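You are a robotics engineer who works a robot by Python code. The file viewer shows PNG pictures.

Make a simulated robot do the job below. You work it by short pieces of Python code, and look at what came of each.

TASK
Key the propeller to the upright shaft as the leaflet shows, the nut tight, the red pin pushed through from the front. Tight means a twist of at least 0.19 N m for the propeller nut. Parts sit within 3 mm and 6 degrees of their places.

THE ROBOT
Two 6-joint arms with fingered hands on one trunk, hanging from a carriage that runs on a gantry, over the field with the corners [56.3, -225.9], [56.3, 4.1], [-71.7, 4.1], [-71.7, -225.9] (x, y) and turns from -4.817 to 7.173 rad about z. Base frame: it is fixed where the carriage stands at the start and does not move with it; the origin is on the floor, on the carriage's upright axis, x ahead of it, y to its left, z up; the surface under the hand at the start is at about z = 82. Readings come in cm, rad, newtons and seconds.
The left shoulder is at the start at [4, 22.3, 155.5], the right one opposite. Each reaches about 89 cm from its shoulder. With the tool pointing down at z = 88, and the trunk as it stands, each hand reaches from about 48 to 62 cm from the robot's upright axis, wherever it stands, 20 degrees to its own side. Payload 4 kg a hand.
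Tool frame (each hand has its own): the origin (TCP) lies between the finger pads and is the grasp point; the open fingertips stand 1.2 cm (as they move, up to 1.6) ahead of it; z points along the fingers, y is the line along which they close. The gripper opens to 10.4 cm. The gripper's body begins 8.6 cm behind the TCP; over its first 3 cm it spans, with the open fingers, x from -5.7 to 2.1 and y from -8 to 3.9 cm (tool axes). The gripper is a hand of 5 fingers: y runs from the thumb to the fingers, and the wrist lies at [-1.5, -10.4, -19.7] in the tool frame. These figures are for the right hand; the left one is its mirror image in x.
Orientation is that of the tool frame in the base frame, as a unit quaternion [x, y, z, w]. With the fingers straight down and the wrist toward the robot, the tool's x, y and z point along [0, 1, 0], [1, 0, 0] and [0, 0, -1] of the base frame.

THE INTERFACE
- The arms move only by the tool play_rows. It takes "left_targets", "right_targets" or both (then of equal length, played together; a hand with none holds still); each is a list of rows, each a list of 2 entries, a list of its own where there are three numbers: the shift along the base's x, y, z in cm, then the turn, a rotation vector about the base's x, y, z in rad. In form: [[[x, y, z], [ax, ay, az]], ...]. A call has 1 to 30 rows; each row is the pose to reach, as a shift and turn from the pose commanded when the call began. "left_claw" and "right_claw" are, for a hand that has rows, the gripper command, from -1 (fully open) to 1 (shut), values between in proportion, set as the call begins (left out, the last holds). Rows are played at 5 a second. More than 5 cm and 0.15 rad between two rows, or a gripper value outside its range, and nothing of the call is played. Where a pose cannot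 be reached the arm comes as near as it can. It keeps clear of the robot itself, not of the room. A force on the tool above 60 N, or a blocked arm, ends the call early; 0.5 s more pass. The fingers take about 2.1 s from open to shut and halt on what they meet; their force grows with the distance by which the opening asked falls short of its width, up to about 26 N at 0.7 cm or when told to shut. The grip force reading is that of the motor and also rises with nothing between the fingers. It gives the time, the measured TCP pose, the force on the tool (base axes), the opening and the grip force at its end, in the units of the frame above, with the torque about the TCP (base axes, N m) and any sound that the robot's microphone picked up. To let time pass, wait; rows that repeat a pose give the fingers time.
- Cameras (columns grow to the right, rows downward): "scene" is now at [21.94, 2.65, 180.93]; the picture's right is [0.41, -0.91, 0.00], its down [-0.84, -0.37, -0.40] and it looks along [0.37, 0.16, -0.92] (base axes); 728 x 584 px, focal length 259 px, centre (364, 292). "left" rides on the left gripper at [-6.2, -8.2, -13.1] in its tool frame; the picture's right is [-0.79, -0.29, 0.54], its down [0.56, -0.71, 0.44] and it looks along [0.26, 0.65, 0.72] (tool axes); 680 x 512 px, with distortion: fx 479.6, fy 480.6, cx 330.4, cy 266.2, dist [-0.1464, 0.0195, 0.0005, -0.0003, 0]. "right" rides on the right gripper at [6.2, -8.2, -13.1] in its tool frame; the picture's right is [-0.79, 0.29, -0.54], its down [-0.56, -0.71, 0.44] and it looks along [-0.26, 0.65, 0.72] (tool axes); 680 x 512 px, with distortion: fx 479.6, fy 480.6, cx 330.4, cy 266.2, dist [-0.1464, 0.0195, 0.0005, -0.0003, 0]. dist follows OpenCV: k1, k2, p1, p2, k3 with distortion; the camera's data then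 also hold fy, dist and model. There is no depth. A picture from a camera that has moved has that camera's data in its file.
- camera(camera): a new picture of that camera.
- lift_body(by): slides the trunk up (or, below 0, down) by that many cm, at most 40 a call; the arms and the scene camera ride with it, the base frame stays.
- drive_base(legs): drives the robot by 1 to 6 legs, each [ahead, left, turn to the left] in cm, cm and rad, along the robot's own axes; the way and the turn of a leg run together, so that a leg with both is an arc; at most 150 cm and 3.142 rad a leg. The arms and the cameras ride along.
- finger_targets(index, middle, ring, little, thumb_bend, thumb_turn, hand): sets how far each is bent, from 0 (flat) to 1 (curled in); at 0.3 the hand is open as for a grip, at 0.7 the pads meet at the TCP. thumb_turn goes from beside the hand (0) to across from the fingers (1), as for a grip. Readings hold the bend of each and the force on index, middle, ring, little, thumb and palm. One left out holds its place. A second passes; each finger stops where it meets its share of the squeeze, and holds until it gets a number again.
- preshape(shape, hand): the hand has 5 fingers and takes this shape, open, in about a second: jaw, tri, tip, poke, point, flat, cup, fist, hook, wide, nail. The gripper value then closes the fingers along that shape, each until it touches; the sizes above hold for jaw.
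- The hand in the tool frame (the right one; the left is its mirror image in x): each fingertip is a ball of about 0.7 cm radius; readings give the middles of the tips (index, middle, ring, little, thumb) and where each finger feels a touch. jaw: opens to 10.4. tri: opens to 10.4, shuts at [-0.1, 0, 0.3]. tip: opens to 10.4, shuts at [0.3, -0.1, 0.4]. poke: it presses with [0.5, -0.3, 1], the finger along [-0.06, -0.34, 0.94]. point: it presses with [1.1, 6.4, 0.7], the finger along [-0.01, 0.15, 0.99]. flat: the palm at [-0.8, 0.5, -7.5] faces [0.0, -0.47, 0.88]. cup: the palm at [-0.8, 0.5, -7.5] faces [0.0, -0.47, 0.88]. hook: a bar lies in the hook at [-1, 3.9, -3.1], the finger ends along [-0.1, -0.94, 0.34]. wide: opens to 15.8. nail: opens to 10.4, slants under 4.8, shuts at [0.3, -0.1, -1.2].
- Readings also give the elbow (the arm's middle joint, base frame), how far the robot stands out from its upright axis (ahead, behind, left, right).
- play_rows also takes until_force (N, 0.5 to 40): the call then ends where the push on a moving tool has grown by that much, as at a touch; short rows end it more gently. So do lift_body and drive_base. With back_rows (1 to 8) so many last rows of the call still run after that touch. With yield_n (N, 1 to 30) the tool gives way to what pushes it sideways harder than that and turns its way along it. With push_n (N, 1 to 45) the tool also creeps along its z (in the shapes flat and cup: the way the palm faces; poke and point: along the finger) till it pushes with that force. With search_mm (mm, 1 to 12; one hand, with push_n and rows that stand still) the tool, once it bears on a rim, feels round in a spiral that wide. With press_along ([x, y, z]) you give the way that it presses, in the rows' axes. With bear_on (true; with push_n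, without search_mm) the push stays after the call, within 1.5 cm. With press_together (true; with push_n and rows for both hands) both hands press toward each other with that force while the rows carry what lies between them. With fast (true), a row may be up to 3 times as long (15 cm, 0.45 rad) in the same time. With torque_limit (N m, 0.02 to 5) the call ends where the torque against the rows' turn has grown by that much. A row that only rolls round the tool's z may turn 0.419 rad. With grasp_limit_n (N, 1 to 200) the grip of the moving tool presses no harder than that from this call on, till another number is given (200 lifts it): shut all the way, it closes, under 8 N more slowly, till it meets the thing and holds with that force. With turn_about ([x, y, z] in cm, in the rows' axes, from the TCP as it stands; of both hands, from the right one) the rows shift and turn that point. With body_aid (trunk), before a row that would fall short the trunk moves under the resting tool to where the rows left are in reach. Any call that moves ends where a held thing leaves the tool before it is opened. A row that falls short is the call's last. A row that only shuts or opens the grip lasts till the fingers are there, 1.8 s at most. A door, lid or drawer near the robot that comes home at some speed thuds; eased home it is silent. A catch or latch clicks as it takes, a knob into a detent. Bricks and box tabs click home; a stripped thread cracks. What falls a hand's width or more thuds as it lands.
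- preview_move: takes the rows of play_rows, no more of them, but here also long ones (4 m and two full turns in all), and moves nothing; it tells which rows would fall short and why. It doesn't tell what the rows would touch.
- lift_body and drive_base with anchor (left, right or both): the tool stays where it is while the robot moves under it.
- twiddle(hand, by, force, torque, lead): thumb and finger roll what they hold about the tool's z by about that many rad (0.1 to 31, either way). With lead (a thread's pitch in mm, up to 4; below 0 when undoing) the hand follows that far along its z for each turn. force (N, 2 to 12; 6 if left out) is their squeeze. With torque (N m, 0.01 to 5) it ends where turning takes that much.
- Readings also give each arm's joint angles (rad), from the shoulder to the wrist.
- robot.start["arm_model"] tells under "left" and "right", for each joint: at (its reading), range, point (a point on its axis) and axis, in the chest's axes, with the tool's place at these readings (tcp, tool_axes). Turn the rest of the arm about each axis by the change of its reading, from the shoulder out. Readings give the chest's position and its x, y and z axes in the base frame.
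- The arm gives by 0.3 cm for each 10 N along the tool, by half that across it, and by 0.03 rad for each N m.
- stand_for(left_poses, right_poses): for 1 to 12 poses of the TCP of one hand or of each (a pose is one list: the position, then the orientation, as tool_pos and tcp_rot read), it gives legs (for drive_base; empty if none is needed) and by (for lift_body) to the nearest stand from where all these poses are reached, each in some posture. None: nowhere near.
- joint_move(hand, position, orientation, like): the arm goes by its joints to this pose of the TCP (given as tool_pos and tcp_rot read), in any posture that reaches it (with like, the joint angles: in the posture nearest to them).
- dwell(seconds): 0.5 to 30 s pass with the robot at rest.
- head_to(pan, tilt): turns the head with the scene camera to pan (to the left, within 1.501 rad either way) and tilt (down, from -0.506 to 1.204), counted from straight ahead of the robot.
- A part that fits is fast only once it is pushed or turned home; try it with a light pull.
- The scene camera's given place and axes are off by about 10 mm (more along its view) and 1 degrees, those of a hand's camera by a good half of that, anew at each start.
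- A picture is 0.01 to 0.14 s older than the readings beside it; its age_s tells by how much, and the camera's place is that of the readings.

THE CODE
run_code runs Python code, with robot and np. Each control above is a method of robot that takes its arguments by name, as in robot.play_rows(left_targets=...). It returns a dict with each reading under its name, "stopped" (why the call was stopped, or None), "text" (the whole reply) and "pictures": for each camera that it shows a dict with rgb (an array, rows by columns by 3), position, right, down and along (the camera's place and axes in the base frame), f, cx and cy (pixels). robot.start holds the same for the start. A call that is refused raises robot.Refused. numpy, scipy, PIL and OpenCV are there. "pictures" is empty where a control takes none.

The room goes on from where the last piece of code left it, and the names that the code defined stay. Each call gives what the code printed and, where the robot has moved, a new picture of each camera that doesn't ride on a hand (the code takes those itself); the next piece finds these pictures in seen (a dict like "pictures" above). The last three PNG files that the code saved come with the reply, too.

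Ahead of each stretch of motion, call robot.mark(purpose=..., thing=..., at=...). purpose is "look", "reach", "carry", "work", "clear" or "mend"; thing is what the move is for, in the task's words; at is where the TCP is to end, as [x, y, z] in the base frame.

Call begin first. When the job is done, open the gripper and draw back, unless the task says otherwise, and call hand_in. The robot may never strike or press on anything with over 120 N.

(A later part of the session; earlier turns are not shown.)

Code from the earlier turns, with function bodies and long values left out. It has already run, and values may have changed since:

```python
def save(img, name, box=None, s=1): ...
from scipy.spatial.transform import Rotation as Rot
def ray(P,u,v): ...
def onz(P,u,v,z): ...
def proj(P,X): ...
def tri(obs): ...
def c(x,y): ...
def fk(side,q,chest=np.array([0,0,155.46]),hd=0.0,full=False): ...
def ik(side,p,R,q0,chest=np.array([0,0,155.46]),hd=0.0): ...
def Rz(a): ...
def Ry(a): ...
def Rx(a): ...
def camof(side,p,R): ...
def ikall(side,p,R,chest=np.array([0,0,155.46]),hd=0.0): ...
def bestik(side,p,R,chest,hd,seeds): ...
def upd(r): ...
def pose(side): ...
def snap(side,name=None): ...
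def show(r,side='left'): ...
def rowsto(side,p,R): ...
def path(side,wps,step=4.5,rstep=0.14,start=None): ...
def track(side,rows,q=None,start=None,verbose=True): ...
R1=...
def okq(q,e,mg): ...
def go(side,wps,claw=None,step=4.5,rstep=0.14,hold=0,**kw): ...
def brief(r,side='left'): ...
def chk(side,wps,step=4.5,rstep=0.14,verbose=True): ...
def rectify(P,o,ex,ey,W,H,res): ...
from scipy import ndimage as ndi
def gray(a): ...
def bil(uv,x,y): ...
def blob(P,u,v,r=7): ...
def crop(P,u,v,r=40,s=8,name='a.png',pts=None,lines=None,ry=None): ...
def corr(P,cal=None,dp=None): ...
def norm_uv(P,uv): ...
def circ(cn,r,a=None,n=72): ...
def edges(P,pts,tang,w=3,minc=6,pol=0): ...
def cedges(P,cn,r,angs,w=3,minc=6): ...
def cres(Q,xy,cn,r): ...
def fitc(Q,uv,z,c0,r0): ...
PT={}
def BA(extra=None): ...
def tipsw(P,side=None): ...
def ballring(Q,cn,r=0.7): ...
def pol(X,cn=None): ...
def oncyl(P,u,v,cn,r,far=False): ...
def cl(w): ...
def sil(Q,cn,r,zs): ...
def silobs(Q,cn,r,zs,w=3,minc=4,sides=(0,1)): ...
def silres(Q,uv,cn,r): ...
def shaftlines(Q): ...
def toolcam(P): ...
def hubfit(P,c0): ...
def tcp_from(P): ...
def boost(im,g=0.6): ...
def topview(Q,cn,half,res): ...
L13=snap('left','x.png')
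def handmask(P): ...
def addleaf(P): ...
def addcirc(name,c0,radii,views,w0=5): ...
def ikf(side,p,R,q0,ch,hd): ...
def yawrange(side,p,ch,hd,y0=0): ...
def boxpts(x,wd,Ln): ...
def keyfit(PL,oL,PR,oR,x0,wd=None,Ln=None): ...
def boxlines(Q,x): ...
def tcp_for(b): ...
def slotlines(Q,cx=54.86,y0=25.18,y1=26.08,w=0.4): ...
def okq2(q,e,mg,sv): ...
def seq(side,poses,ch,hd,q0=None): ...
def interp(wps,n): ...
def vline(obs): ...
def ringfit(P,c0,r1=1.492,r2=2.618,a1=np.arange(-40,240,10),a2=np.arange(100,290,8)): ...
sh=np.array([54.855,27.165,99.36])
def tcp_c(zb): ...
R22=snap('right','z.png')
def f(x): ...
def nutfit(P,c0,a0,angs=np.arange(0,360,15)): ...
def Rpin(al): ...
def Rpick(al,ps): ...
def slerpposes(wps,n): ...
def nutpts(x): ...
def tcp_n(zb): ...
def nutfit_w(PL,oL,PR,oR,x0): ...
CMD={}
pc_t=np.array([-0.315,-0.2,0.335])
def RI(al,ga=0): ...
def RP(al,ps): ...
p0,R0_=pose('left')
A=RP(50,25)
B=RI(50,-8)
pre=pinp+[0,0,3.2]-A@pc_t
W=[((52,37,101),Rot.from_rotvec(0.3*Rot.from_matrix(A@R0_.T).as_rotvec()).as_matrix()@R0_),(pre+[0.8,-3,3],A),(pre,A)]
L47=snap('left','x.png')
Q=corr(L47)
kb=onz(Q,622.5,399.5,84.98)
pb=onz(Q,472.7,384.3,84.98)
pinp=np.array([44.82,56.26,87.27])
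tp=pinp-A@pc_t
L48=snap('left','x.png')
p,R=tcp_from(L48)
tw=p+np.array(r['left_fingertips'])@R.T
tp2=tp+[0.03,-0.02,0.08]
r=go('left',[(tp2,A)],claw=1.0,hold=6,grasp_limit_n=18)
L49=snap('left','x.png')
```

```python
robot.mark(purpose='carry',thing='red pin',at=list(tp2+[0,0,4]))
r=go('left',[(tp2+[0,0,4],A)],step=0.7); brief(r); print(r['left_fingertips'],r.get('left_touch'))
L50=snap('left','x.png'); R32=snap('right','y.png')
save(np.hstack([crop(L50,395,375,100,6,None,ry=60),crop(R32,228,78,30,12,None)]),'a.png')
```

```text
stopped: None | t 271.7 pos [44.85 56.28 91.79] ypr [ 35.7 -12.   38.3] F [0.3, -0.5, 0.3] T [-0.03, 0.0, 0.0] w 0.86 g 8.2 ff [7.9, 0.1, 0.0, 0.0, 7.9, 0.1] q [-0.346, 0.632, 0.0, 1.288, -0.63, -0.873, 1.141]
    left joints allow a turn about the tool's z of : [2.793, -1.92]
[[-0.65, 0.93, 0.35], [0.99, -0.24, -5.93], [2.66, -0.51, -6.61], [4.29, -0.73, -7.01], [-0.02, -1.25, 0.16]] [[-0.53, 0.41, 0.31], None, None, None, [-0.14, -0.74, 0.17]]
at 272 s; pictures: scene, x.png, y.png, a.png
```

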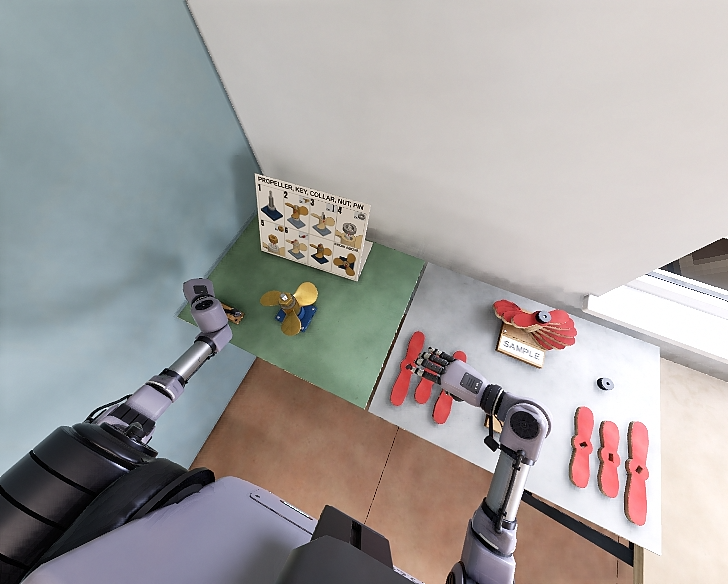

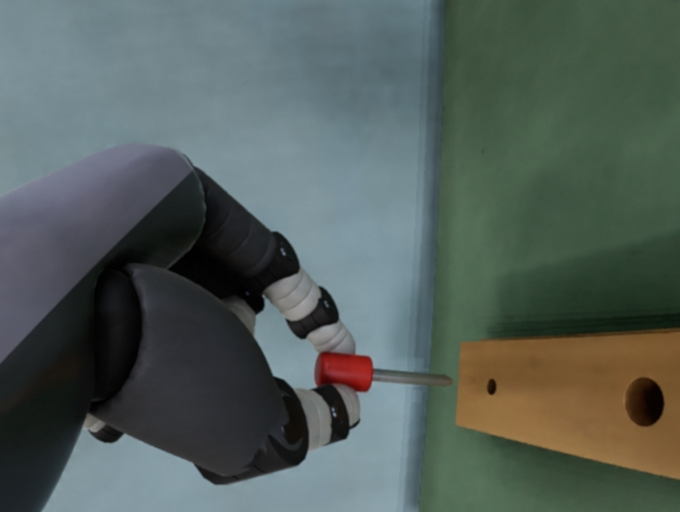

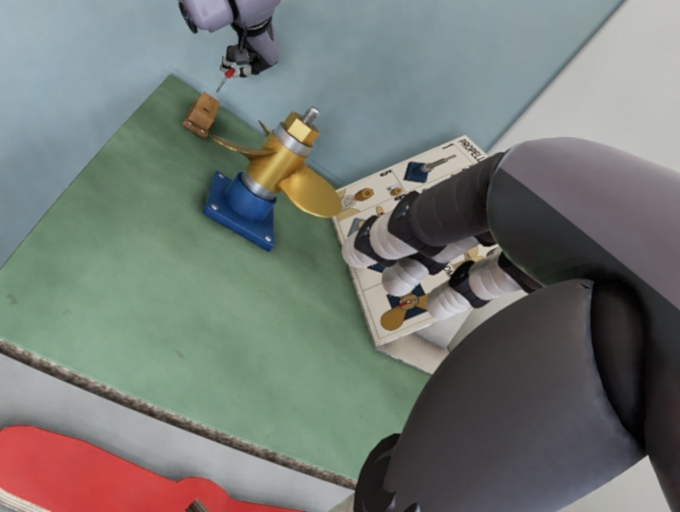

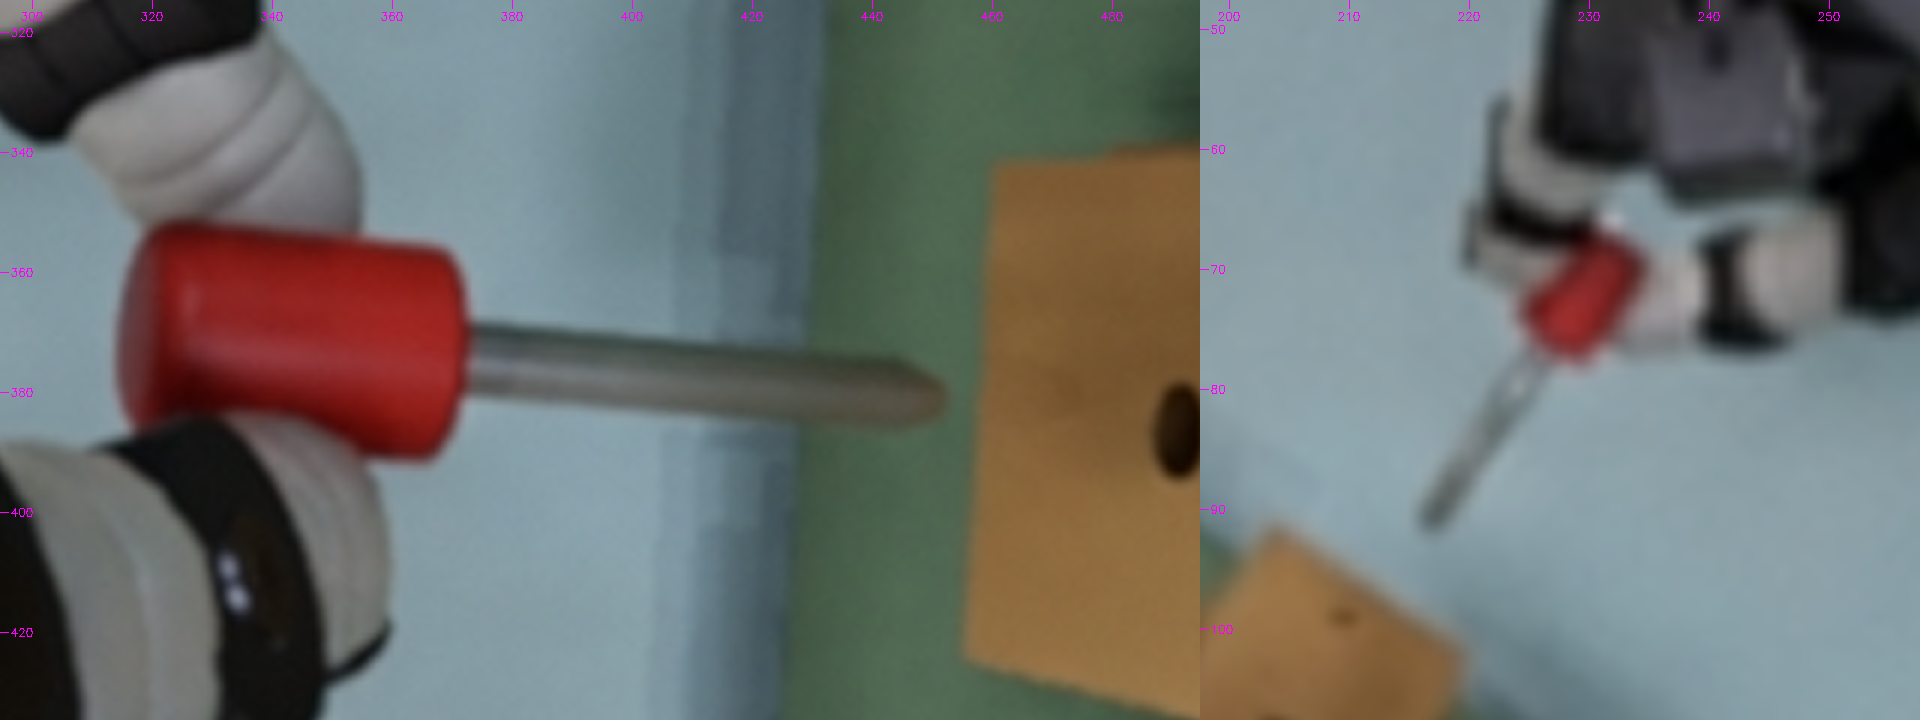

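```python
Qt=toolcam(L50); p,R=pose('left')
dn=R.T@np.array([0,0,-1.]); c_t=np.array([-0.335,-0.165,0.27])   # pin axis passes between the tips
def onplane(Q,uv,X0,n):
    o,d=ray(Q,*uv); return o+d*((X0-o)@n)/(d@n)
vw=c_t-Qt['position']; n=vw-dn*(vw@dn); n/=np.linalg.norm(n)
tip_t=onplane(Qt,(452.3,381.3),c_t,n); back_t=onplane(Qt,(317.7,370.2),c_t,n); front_t=onplane(Qt,(367.3,373.7),c_t,n)
d_t=(tip_t-back_t)/np.linalg.norm(tip_t-back_t); print(tip_t,back_t,front_t,d_t,dn,np.linalg.norm(tip_t-back_t),np.linalg.norm(tip_t-front_t))
def align(R,d_t,w=np.array([1.,0,0])):
    a=R@d_t; v=np.cross(a,w); return Rot.from_rotvec(v/np.linalg.norm(v)*np.arcsin(np.linalg.norm(v))).as_matrix()@R
B1=align(B,d_t)
hole=np.array([sh[0]-0.79,sh[1],98.4])
def tcp_p(gap,Rr=None,t=None): return hole-[gap,0,0]-(B1 if Rr is None else Rr)@(tip_t if t is None else t)
mid=Rot.from_rotvec(0.25*Rot.from_matrix(B1@A.T).as_rotvec()).as_matrix()@A
W=[((44.8,51,96.5),mid),(tcp_p(3.8)+[0,3,1.2],B1),(tcp_p(2.2)+[0,0.3,0.2],B1),(tcp_p(1.0),B1)]
chk('left',W+[(tcp_p(-3.5),B1)],step=3)
```

```text
[-3.197 -1.084  3.832] [ 0.06   0.009 -0.264] [-1.084 -0.344  1.146] [-0.609 -0.205  0.766] [-0.606 -0.209  0.767] 5.345978049716978 3.4959386415843627
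    [44.9 55.  93. ] [-0.39  0.66  0.    1.4  -0.55 -0.94  1.22] 0.0 0.76
    [44.9 53.7 94.2] [-0.44  0.69  0.    1.5  -0.47 -1.    1.31] 0.0 0.71
    [44.8 52.3 95.3] [-0.49  0.72  0.    1.6  -0.41 -1.06  1.41] 0.0 0.66
    [44.8 51.  96.5] [-0.55  0.77  0.    1.69 -0.34 -1.1   1.53] 0.0 0.61
    [44.8 49.1 96.8] [-0.58  0.77  0.    1.75 -0.32 -1.13  1.65] 0.0 0.57
    [44.9 47.2 97. ] [-0.61  0.77  0.    1.81 -0.3  -1.15  1.78] 0.0 0.54
    [44.9 45.3 97.3] [-0.64  0.76  0.    1.86 -0.29 -1.16  1.9 ] 0.0 0.52
    [44.9 43.4 97.6] [-0.66  0.74  0.    1.91 -0.29 -1.17  2.02] 0.0 0.49
    [45.  41.5 97.9] [-0.68  0.71  0.    1.96 -0.3  -1.17  2.13] 0.0 0.47
    [45.  39.6 98.1] [-0.7   0.67  0.    2.   -0.32 -1.16  2.24] 0.0 0.45
    [45.  37.7 98.4] [-0.71  0.62  0.    2.03 -0.35 -1.14  2.34] 0.0 0.44
    [45.1 35.8 98.7] [-0.72  0.56  0.    2.06 -0.39 -1.12  2.43] 0.0 0.43
    [45.1 34.  98.9] [-0.72  0.48  0.    2.08 -0.44 -1.09  2.51] 0.0 0.43
    [45.1 32.1 99.2] [-0.73  0.4   0.    2.09 -0.49 -1.04  2.59] 0.0 0.41
    [45.2 30.2 99.5] [-0.73  0.31  0.    2.1  -0.54 -0.99  2.67] 0.0 0.33
    [46.  28.8 99. ] [-0.69  0.23  0.    2.08 -0.57 -0.99  2.61] 0.0 0.4
    [46.8 27.5 98.5] [-0.65  0.15  0.    2.06 -0.6  -0.98  2.55] 0.0 0.45
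    [48.  27.2 98.3] [-0.6   0.13  0.    2.04 -0.6  -0.99  2.52] 0.0 0.47
    [50.2 27.2 98.3] [-0.53  0.12  0.    2.01 -0.58 -1.02  2.48] 0.0 0.5
    [52.5 27.2 98.3] [-0.46  0.12  0.    1.97 -0.57 -1.04  2.45] 0.0 0.52
20 every row is in reach
at 272 s; pictures: scene
```

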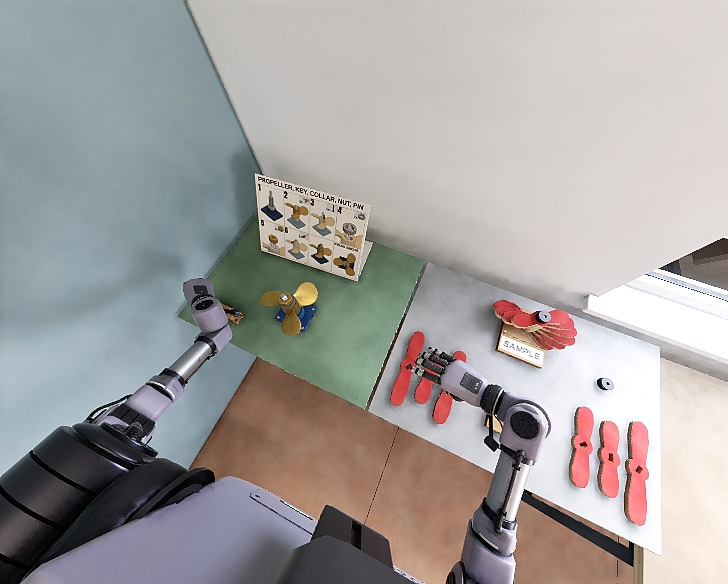

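```python
robot.mark(purpose='carry',thing='red pin',at=list(tcp_p(1.0)))
r=go('left',W,step=3,hold=1); brief(r); print(r['left_fingertips'],r.get('left_touch'))
L51=snap('left','x.png'); R33=snap('right','y.png'); print(tcp_p(1.0),tcp_from(L51)[0])
save(np.hstack([crop(L51,440,375,100,5,None,ry=72),crop(R33,292,100,40,9,None)]),'a.png')
```

```text
stopped: None | t 275.9 pos [47.98 27.13 98.19] ypr [102.2  18.  -47.6] F [-1.2, -0.7, -0.1] T [-0.02, 0.01, 0.02] w 0.71 g 8.0 ff [8.1, 0.0, 0.0, 0.0, 8.0, 0.1] q [-0.604, 0.127, 0.0, 2.035, -0.609, -0.979, 2.52]
    left joints allow a turn about the tool's z of : [1.047, -0.698]
[[-0.65, 0.93, 0.35], [0.99, -0.24, -5.93], [2.66, -0.51, -6.61], [4.29, -0.73, -7.01], [0.01, -1.22, 0.32]] [[-0.57, 0.55, 0.34], None, None, None, [-0.12, -0.72, 0.23]]
[47.96  27.166 98.275] [47.886 27.237 98.232]
at 276 s; pictures: scene, x.png, y.png, a.png
```

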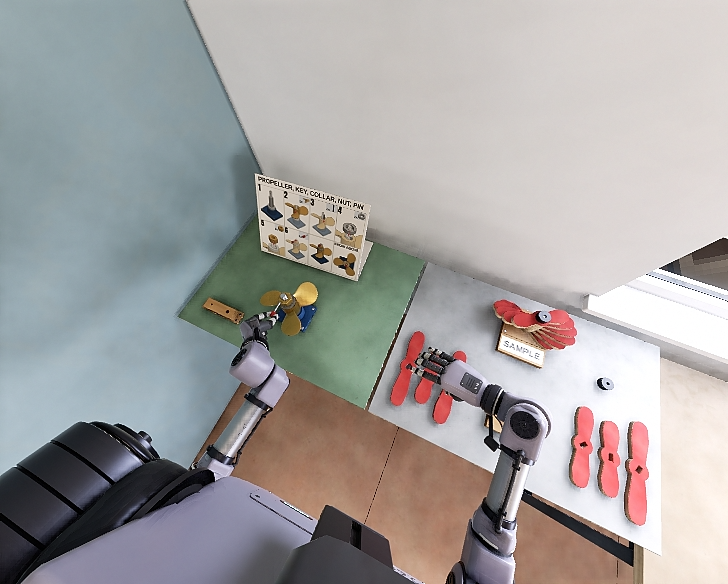

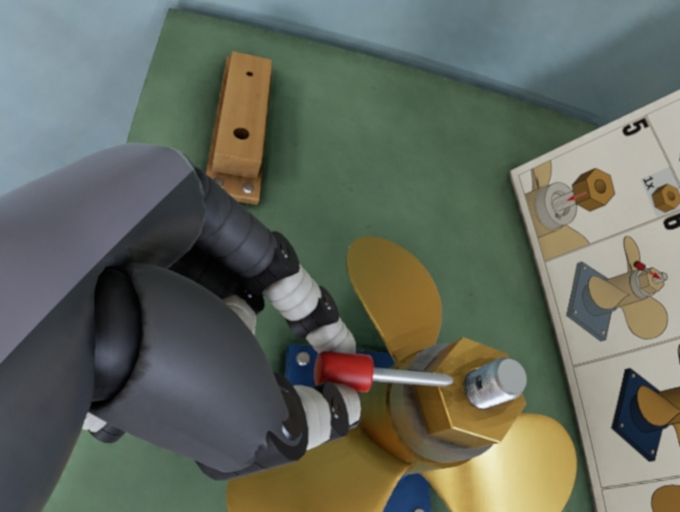

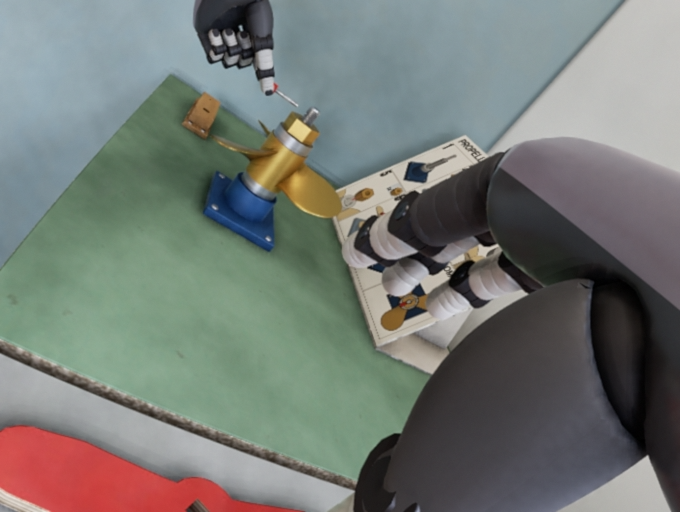

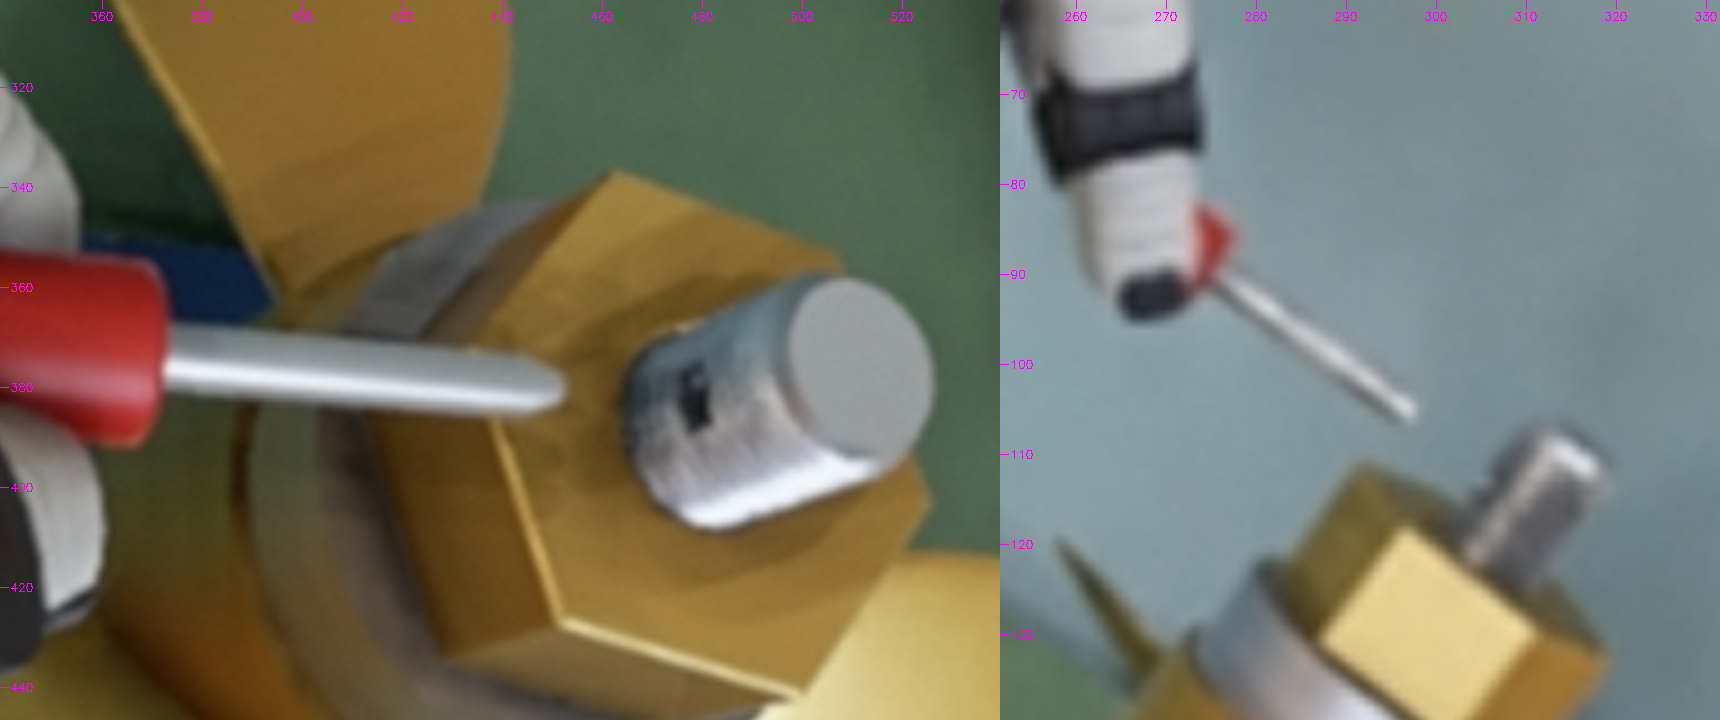

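```python
Q=corr(L51); QR=corr(R33)
def holelines(Q,hc):
    t=np.linspace(0,2*np.pi,30); y=0.27*np.cos(t); z=0.27*np.sin(t); return [proj(Q,np.stack([hc[0]-np.sqrt(0.79**2-y*y),hc[1]+y,hc[2]+z],1))]
a=crop(L51,485,382,45,10,None,lines=[proj(Q,circ(sh,0.63))],pts=proj(Q,hole),ry=40); b=crop(R33,296,103,26,16,None,pts=proj(QR,[hole,sh,hole-[1,0,0],hole-[4.5,0,0]]),ry=25)
save(np.hstack([a,b]),'a.png')
def centreline(P,p0,p1,half,ts,polar=1):
    p0,p1=np.array(p0,float),np.array(p1,float); d=p1-p0; n=np.array([-d[1],d[0]])/np.linalg.norm(d); s=np.arange(-half,half+.01,0.1); img=P['rgb'].astype(float); out=[]
    for t in ts:
        c_=p0+t*d; prof=np.array([ndi.map_coordinates(img[...,k],[c_[1]+s*n[1],c_[0]+s*n[0]],order=1) for k in range(3)])
        out.append(prof)
    return s,np.array(out),n
s,pr,n=centreline(R33,(277,89.8),(297.5,105.3),5,np.linspace(0.15,0.85,8)); print(n); print(np.round(pr[:,0,::5]).astype(int))
```

```text
[-0.603  0.798]
[[131 132 133 134 134 135 135 136 146 161 178 186 182 159 135 123 128 137 140 141 140]
 [132 132 133 133 133 132 132 134 143 162 185 197 179 155 135 128 129 134 137 138 138]
 [132 132 132 133 133 133 133 133 142 155 168 176 173 152 131 125 128 132 133 134 133]
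 [133 134 134 135 135 135 137 144 154 170 184 188 175 158 143 135 133 133 134 133 132]
 [134 135 135 135 136 137 141 149 165 182 191 194 181 161 143 136 134 134 133 133 132]
 [135 135 135 135 135 137 140 147 159 174 187 184 166 146 133 125 127 131 132 131 131]
 [134 134 134 134 134 135 137 145 159 177 186 186 162 133 111 117 125 131 133 132 130]
 [132 132 133 134 134 133 134 137 146 164 177 170 148 127 117 117 125 131 132 131 131]]
at 276 s; pictures: a.png
```

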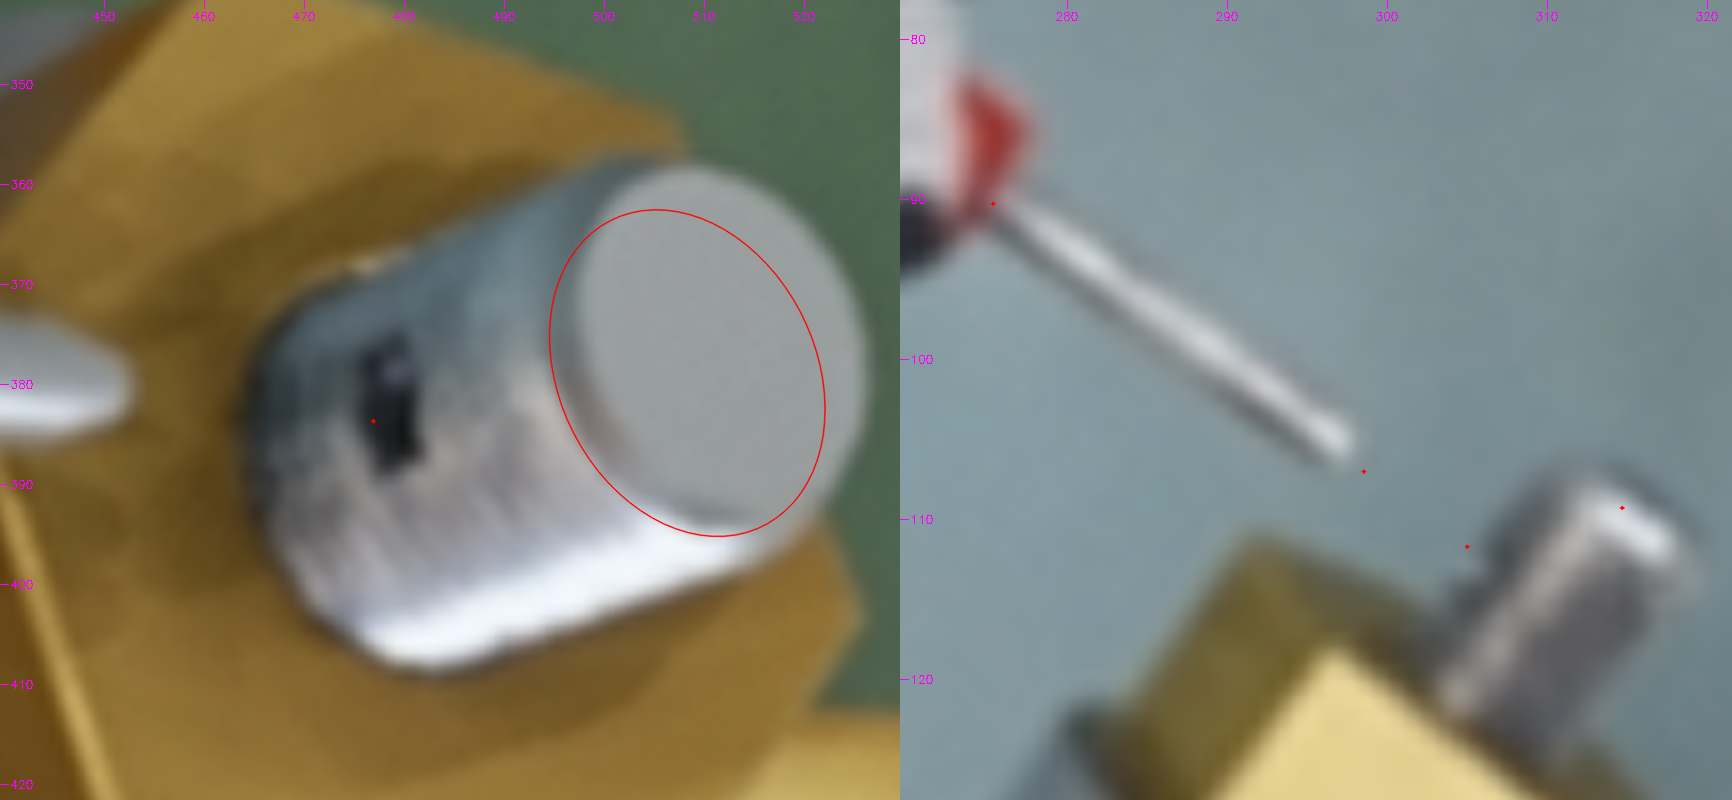

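```python
import inspect
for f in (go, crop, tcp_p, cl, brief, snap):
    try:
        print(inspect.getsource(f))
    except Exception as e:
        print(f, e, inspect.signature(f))
print(CMD)
L52=snap('left','L52'); R34=snap('right','R34')
crop(L52,450,380,90,5,'L52c')
crop(R34,297,105,40,10,'R34c')
```

```text
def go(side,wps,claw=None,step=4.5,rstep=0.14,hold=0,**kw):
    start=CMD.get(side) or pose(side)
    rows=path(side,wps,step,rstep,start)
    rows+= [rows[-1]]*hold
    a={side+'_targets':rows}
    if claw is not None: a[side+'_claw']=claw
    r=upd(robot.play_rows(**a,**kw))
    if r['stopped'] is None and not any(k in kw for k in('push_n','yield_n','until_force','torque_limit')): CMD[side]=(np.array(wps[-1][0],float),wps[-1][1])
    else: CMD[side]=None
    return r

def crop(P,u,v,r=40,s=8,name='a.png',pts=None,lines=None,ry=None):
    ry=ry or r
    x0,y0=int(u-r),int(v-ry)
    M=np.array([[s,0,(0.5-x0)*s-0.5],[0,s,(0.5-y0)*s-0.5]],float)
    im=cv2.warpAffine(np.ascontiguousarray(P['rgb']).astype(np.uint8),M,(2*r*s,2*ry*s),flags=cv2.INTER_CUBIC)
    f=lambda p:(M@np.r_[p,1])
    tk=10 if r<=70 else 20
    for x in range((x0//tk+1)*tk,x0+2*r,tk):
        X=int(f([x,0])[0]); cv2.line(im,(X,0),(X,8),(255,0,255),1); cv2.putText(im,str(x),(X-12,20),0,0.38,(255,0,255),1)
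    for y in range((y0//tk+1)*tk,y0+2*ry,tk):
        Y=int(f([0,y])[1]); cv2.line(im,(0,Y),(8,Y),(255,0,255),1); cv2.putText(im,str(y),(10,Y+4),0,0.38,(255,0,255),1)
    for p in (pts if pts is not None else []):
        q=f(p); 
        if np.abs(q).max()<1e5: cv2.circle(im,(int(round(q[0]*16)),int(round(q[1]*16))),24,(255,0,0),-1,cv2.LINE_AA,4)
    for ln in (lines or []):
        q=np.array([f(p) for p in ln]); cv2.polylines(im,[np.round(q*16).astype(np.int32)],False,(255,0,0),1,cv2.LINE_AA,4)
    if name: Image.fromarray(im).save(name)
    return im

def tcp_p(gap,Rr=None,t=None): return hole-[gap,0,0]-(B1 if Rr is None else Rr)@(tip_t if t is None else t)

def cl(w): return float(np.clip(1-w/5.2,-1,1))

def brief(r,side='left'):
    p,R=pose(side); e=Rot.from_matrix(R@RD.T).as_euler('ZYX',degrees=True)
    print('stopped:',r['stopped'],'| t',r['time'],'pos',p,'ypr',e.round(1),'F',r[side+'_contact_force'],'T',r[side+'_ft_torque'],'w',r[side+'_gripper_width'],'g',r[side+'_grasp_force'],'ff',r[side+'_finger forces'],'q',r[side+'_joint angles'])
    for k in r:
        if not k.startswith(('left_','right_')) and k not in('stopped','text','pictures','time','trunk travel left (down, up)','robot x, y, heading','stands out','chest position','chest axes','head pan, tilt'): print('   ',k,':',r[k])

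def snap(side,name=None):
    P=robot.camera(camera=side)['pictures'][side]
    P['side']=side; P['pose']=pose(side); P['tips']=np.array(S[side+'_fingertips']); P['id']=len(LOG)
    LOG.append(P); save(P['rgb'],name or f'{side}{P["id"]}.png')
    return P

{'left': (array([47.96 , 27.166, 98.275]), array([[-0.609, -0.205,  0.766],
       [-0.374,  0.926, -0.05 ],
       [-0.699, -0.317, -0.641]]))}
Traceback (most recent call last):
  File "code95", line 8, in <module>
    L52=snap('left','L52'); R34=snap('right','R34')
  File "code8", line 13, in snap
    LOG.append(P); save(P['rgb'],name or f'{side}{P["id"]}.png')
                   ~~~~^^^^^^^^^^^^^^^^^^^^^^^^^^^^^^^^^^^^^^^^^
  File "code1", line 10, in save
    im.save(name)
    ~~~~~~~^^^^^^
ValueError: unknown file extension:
at 276 s; pictures: none, as the robot has not moved
```

```python
L52=snap('left','L52.png'); R34=snap('right','R34.png')
Q=corr(L52)
hl=[proj(Q,hole+[x,0,0]) for x in (-4.5,-1,0,0.8)]
print(hl)
crop(L52,450,380,90,5,'L52c.png',lines=[hl])
Q2=corr(R34)
hr=[proj(Q2,hole+[x,0,0]) for x in (-4.5,-1,0,0.8)]
print(hr)
crop(R34,297,105,40,10,'R34c.png')
```

```text
[array([[369.523, 376.094]]), array([[454.644, 382.203]]), array([[476.85 , 383.627]]), array([[493.947, 384.672]])]
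Traceback (most recent call last):
  File "code96", line 5, in <module>
    crop(L52,450,380,90,5,'L52c.png',lines=[hl])
    ~~~~^^^^^^^^^^^^^^^^^^^^^^^^^^^^^^^^^^^^^^^^
  File "code21", line 59, in crop
    q=np.array([f(p) for p in ln]); cv2.polylines(im,[np.round(q*16).astype(np.int32)],False,(255,0,0),1,cv2.LINE_AA,4)
                ~^^^
  File "code21", line 49, in <lambda>
    f=lambda p:(M@np.r_[p,1])
                  ~~~~~^^^^^
ValueError: all the input arrays must have same number of dimensions, but the array at index 0 has 2 dimension(s) and the array at index 1 has 1 dimension(s)
at 276 s; pictures: L52.png, R34.png
```

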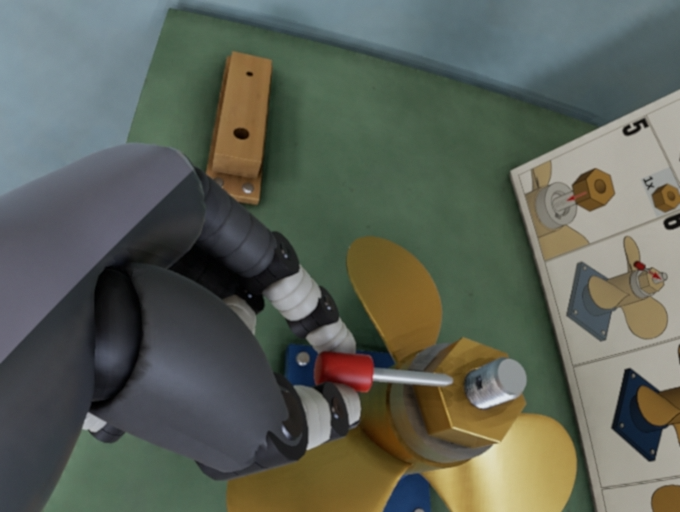

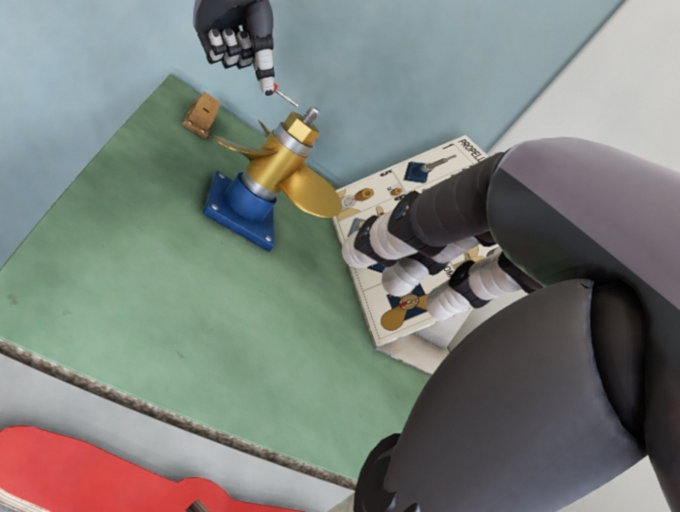

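```python
pj=lambda Q,p: np.ravel(proj(Q,p))
hl=[pj(Q,hole+[x,0,0]) for x in (-4.5,-1,0,0.8)]
crop(L52,460,380,60,8,'L52c.png',pts=hl)
Q2=corr(R34)
hr=[pj(Q2,hole+[x,0,0]) for x in (-4.5,-1,0,0.8)]
print(hl,hr)
crop(R34,297,105,40,12,'R34c.png',pts=hr)
for d in ([0,0.1,0],[0,0,0.1],[0.1,0,0]):
    print(d, pj(Q,hole+d)-pj(Q,hole), pj(Q2,hole+d)-pj(Q2,hole))
```

```text
[array([369.523, 376.094]), array([454.644, 382.203]), array([476.85 , 383.627]), array([493.947, 384.672])] [array([275.319,  90.229]), array([298.492, 106.973]), array([304.953, 111.669]), array([310.07 , 115.396])]
[0, 0.1, 0] [-0.298 -2.525] [-0.048 -0.214]
[0, 0, 0.1] [ 1.425 -0.613] [ 0.48  -0.639]
[0.1, 0, 0] [2.169 0.135] [0.642 0.467]
at 276 s; pictures: L52c.png, R34c.png
```

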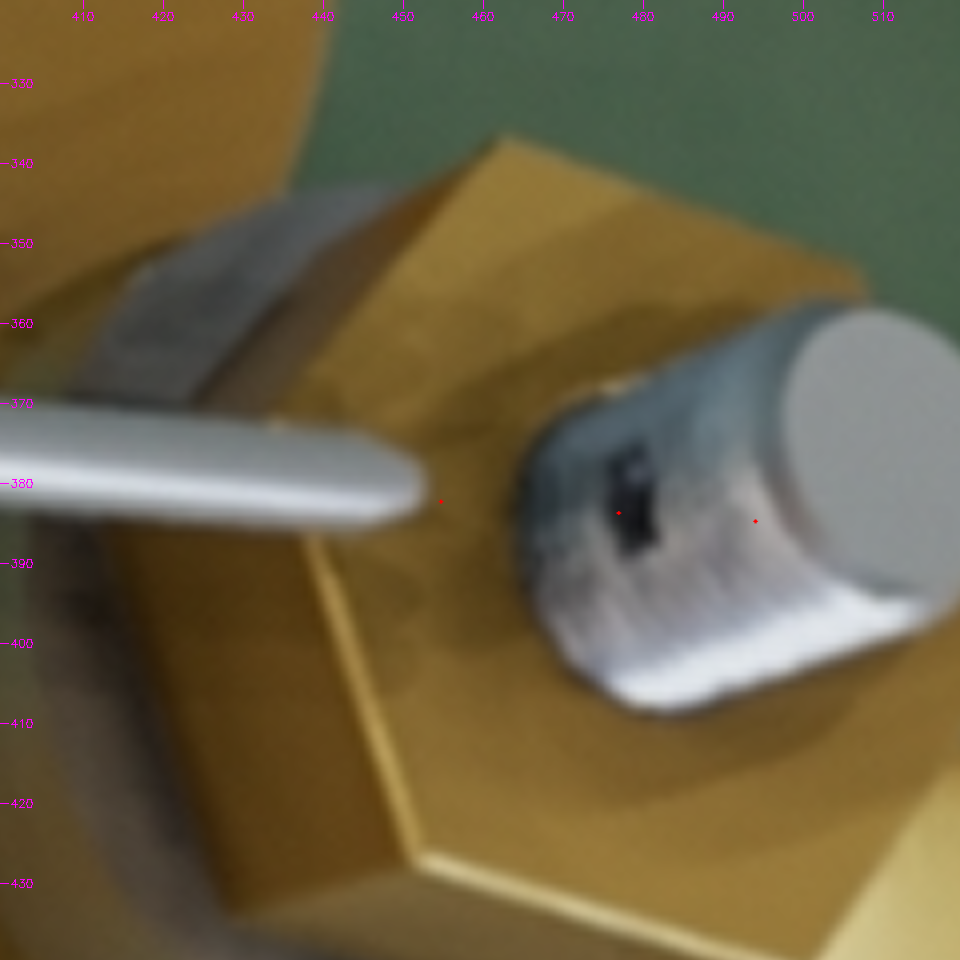

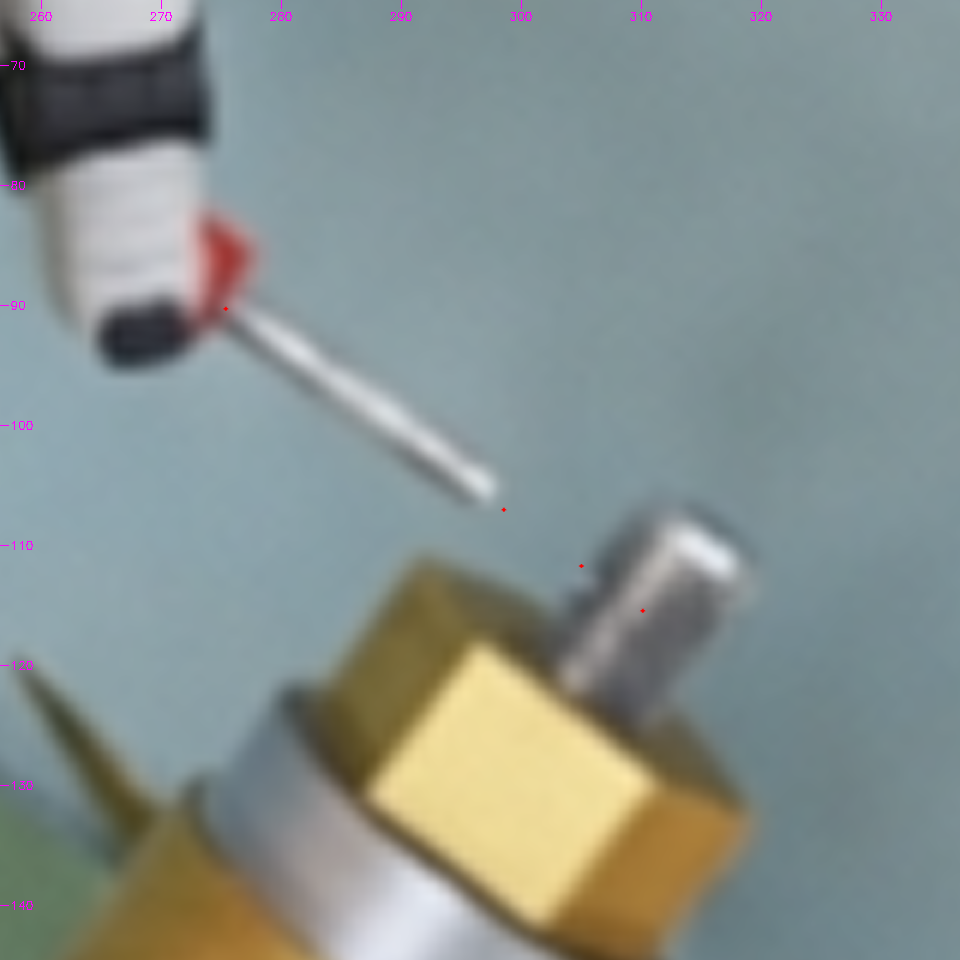

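```python
off=np.array([0,0.01,-0.03])
robot.mark(purpose='work',thing='red pin',at=list(map(float,tcp_p(-3.5)+off)))
r=go('left',[(tcp_p(-0.7)+off,B1)],step=0.2,until_force=3)
brief(r); print(r['text'][:600])
L53=snap('left','L53.png'); R35=snap('right','R35.png')
crop(L53,430,380,70,7,'L53c.png')
crop(R35,300,107,40,12,'R35c.png',pts=hr)
```

```text
stopped: None | t 278.1 pos [49.54 27.14 98.13] ypr [102.2  18.3 -47.7] F [0.0, 0.5, -0.2] T [0.01, -0.01, -0.02] w 0.71 g 7.8 ff [8.1, 0.0, 0.1, 0.0, 7.8, 0.1] q [-0.55, 0.122, 0.0, 2.012, -0.595, -1.0, 2.492]
    left joints allow a turn about the tool's z of : [1.047, -0.698]
time: 278.1
left_tool_pos: [49.54, 27.14, 98.13]
left_tcp_rot: [-0.16, 0.891, -0.102, 0.412]
left_contact_force: [0.0, 0.5, -0.2]
left_ft_torque: [0.01, -0.01, -0.02]
left_gripper_width: 0.71
left_grasp_force: 7.8
left_shape: tip
left_bend: [0.68, 1.0, 1.0, 1.0, 0.67, 1.0]
left_finger forces: [8.1, 0.0, 0.1, 0.0, 7.8, 0.1]
left_fingertips: [[-0.65, 0.93, 0.35], [0.99, -0.24, -5.93], [2.66, -0.51, -6.61], [4.29, -0.73, -7.01], [0.01, -1.22, 0.32]]
left_touch: [[-0.68, 0.47, 0.25], -, -, -, [-0.16, -0.71, 0.17]]
left_joint angles: [-0.55, 0.122, 0.0, 2.012, -0.595, -1.0, 2.492]
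left_elbow: [4.54
at 278 s; pictures: scene, R35.png, L53c.png, R35c.png
```

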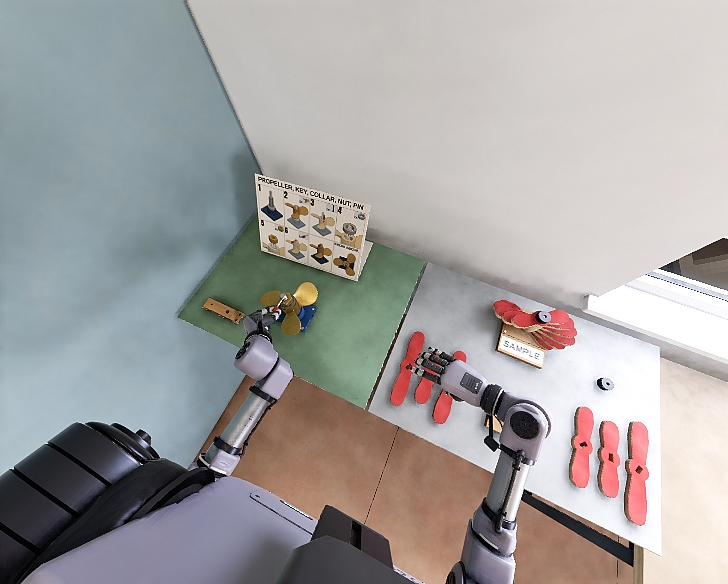

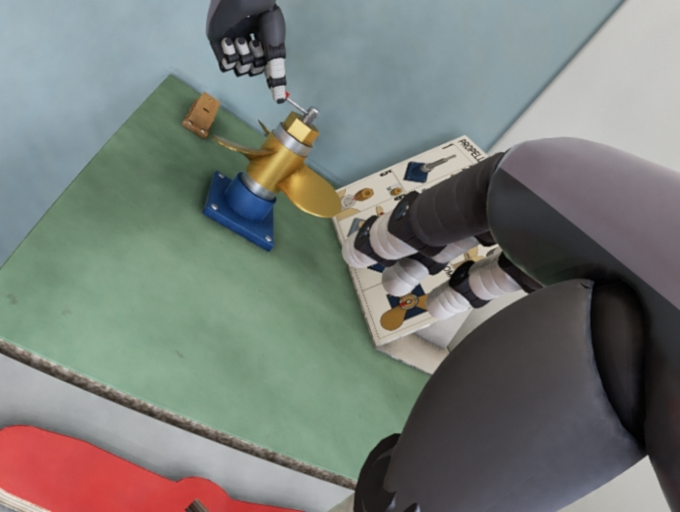

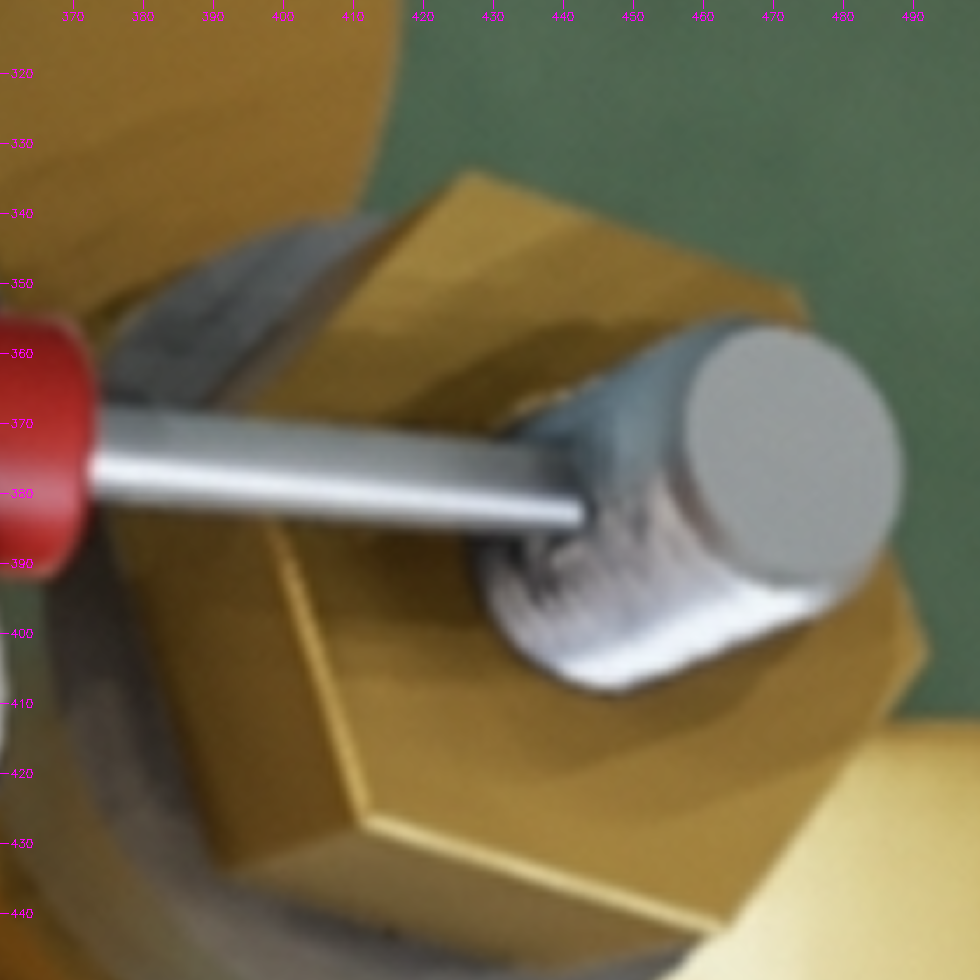

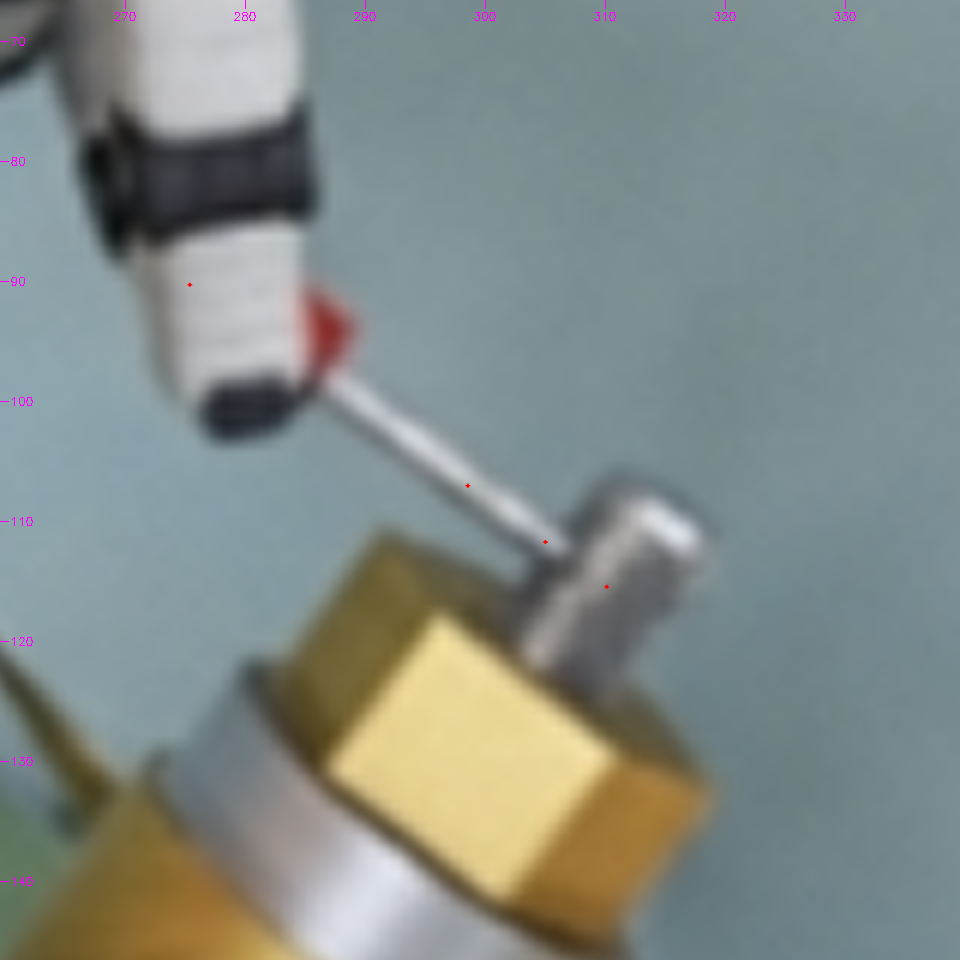

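```python
off=np.array([0,0.02,0.0])
r=go('left',[(tcp_p(-3.75)+off,B1)],step=0.22,until_force=4)
brief(r); print(r['text'][-900:])
L54=snap('left','L54.png'); R36=snap('right','R36.png')
crop(L54,390,380,90,5,'L54c.png')
crop(R36,305,110,40,12,'R36c.png',pts=hr)
```

```text
stopped: stopped in row 15 (left hand): the force on the tool changed by as much as was asked; the commanded pose now lies on the row's line, as far along as the tool got | t 281.6 pos [52.31 27.18 98.36] ypr [102.2  18.1 -47.7] F [-1.8, 0.5, -1.2] T [0.03, 0.03, 0.04] w 0.64 g 14.3 ff [15.5, 0.0, 0.1, 0.1, 13.4, 0.0] q [-0.464, 0.113, 0.0, 1.97, -0.578, -1.031, 2.45]
    left joints allow a turn about the tool's z of : [1.222, -0.698]
    stopped in row 15 (left hand) : the force on the tool changed by as much as was asked; the commanded pose now lies on the row's line, as far along as the tool got
right_gripper_width: 10.37
right_grasp_force: 0.1
right_shape: jaw
right_bend: [0.3, 0.3, 0.3, 0.3, 0.3, 0.98]
right_finger forces: [0.1, 0.0, 0.0, 0.0, 0.0, 0.1]
right_fingertips: [[1.06, 5.79, 0.34], [-0.97, 5.89, 0.42], [-3.1, 6.06, 0.05], [-5.54, 5.55, -1.76], [-0.02, -5.89, 0.28]]
right_joint angles: [-0.195, 0.112, 0.0, 2.112, 1.148, -1.536, -1.162]
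right_elbow: [16.19, -38.31, 112.01]
left joints allow a turn about the tool's z of: [1.222, -0.698]
trunk travel left (down, up): [-63.4, 16.6]
robot x, y, heading: [16.24, -12.13, 0.003]
stands out: [41.0, 14.6, 43.9, 32.5]
chest position: [16.02, -12.2, 146.12]
chest axes: [[1.0, 0.0023, -0.0003], [-0.0023, 1.0, -0.0001], [0.0003, 0.0001, 1.0]]
head pan, tilt: [0.421, 1.157]
stopped in row 15 (left hand): the force on the tool changed by as much as was asked; the commanded pose now lies on the row's line, as far along as the tool got
at 282 s; pictures: scene, R36.png, L54c.png, R36c.png
```

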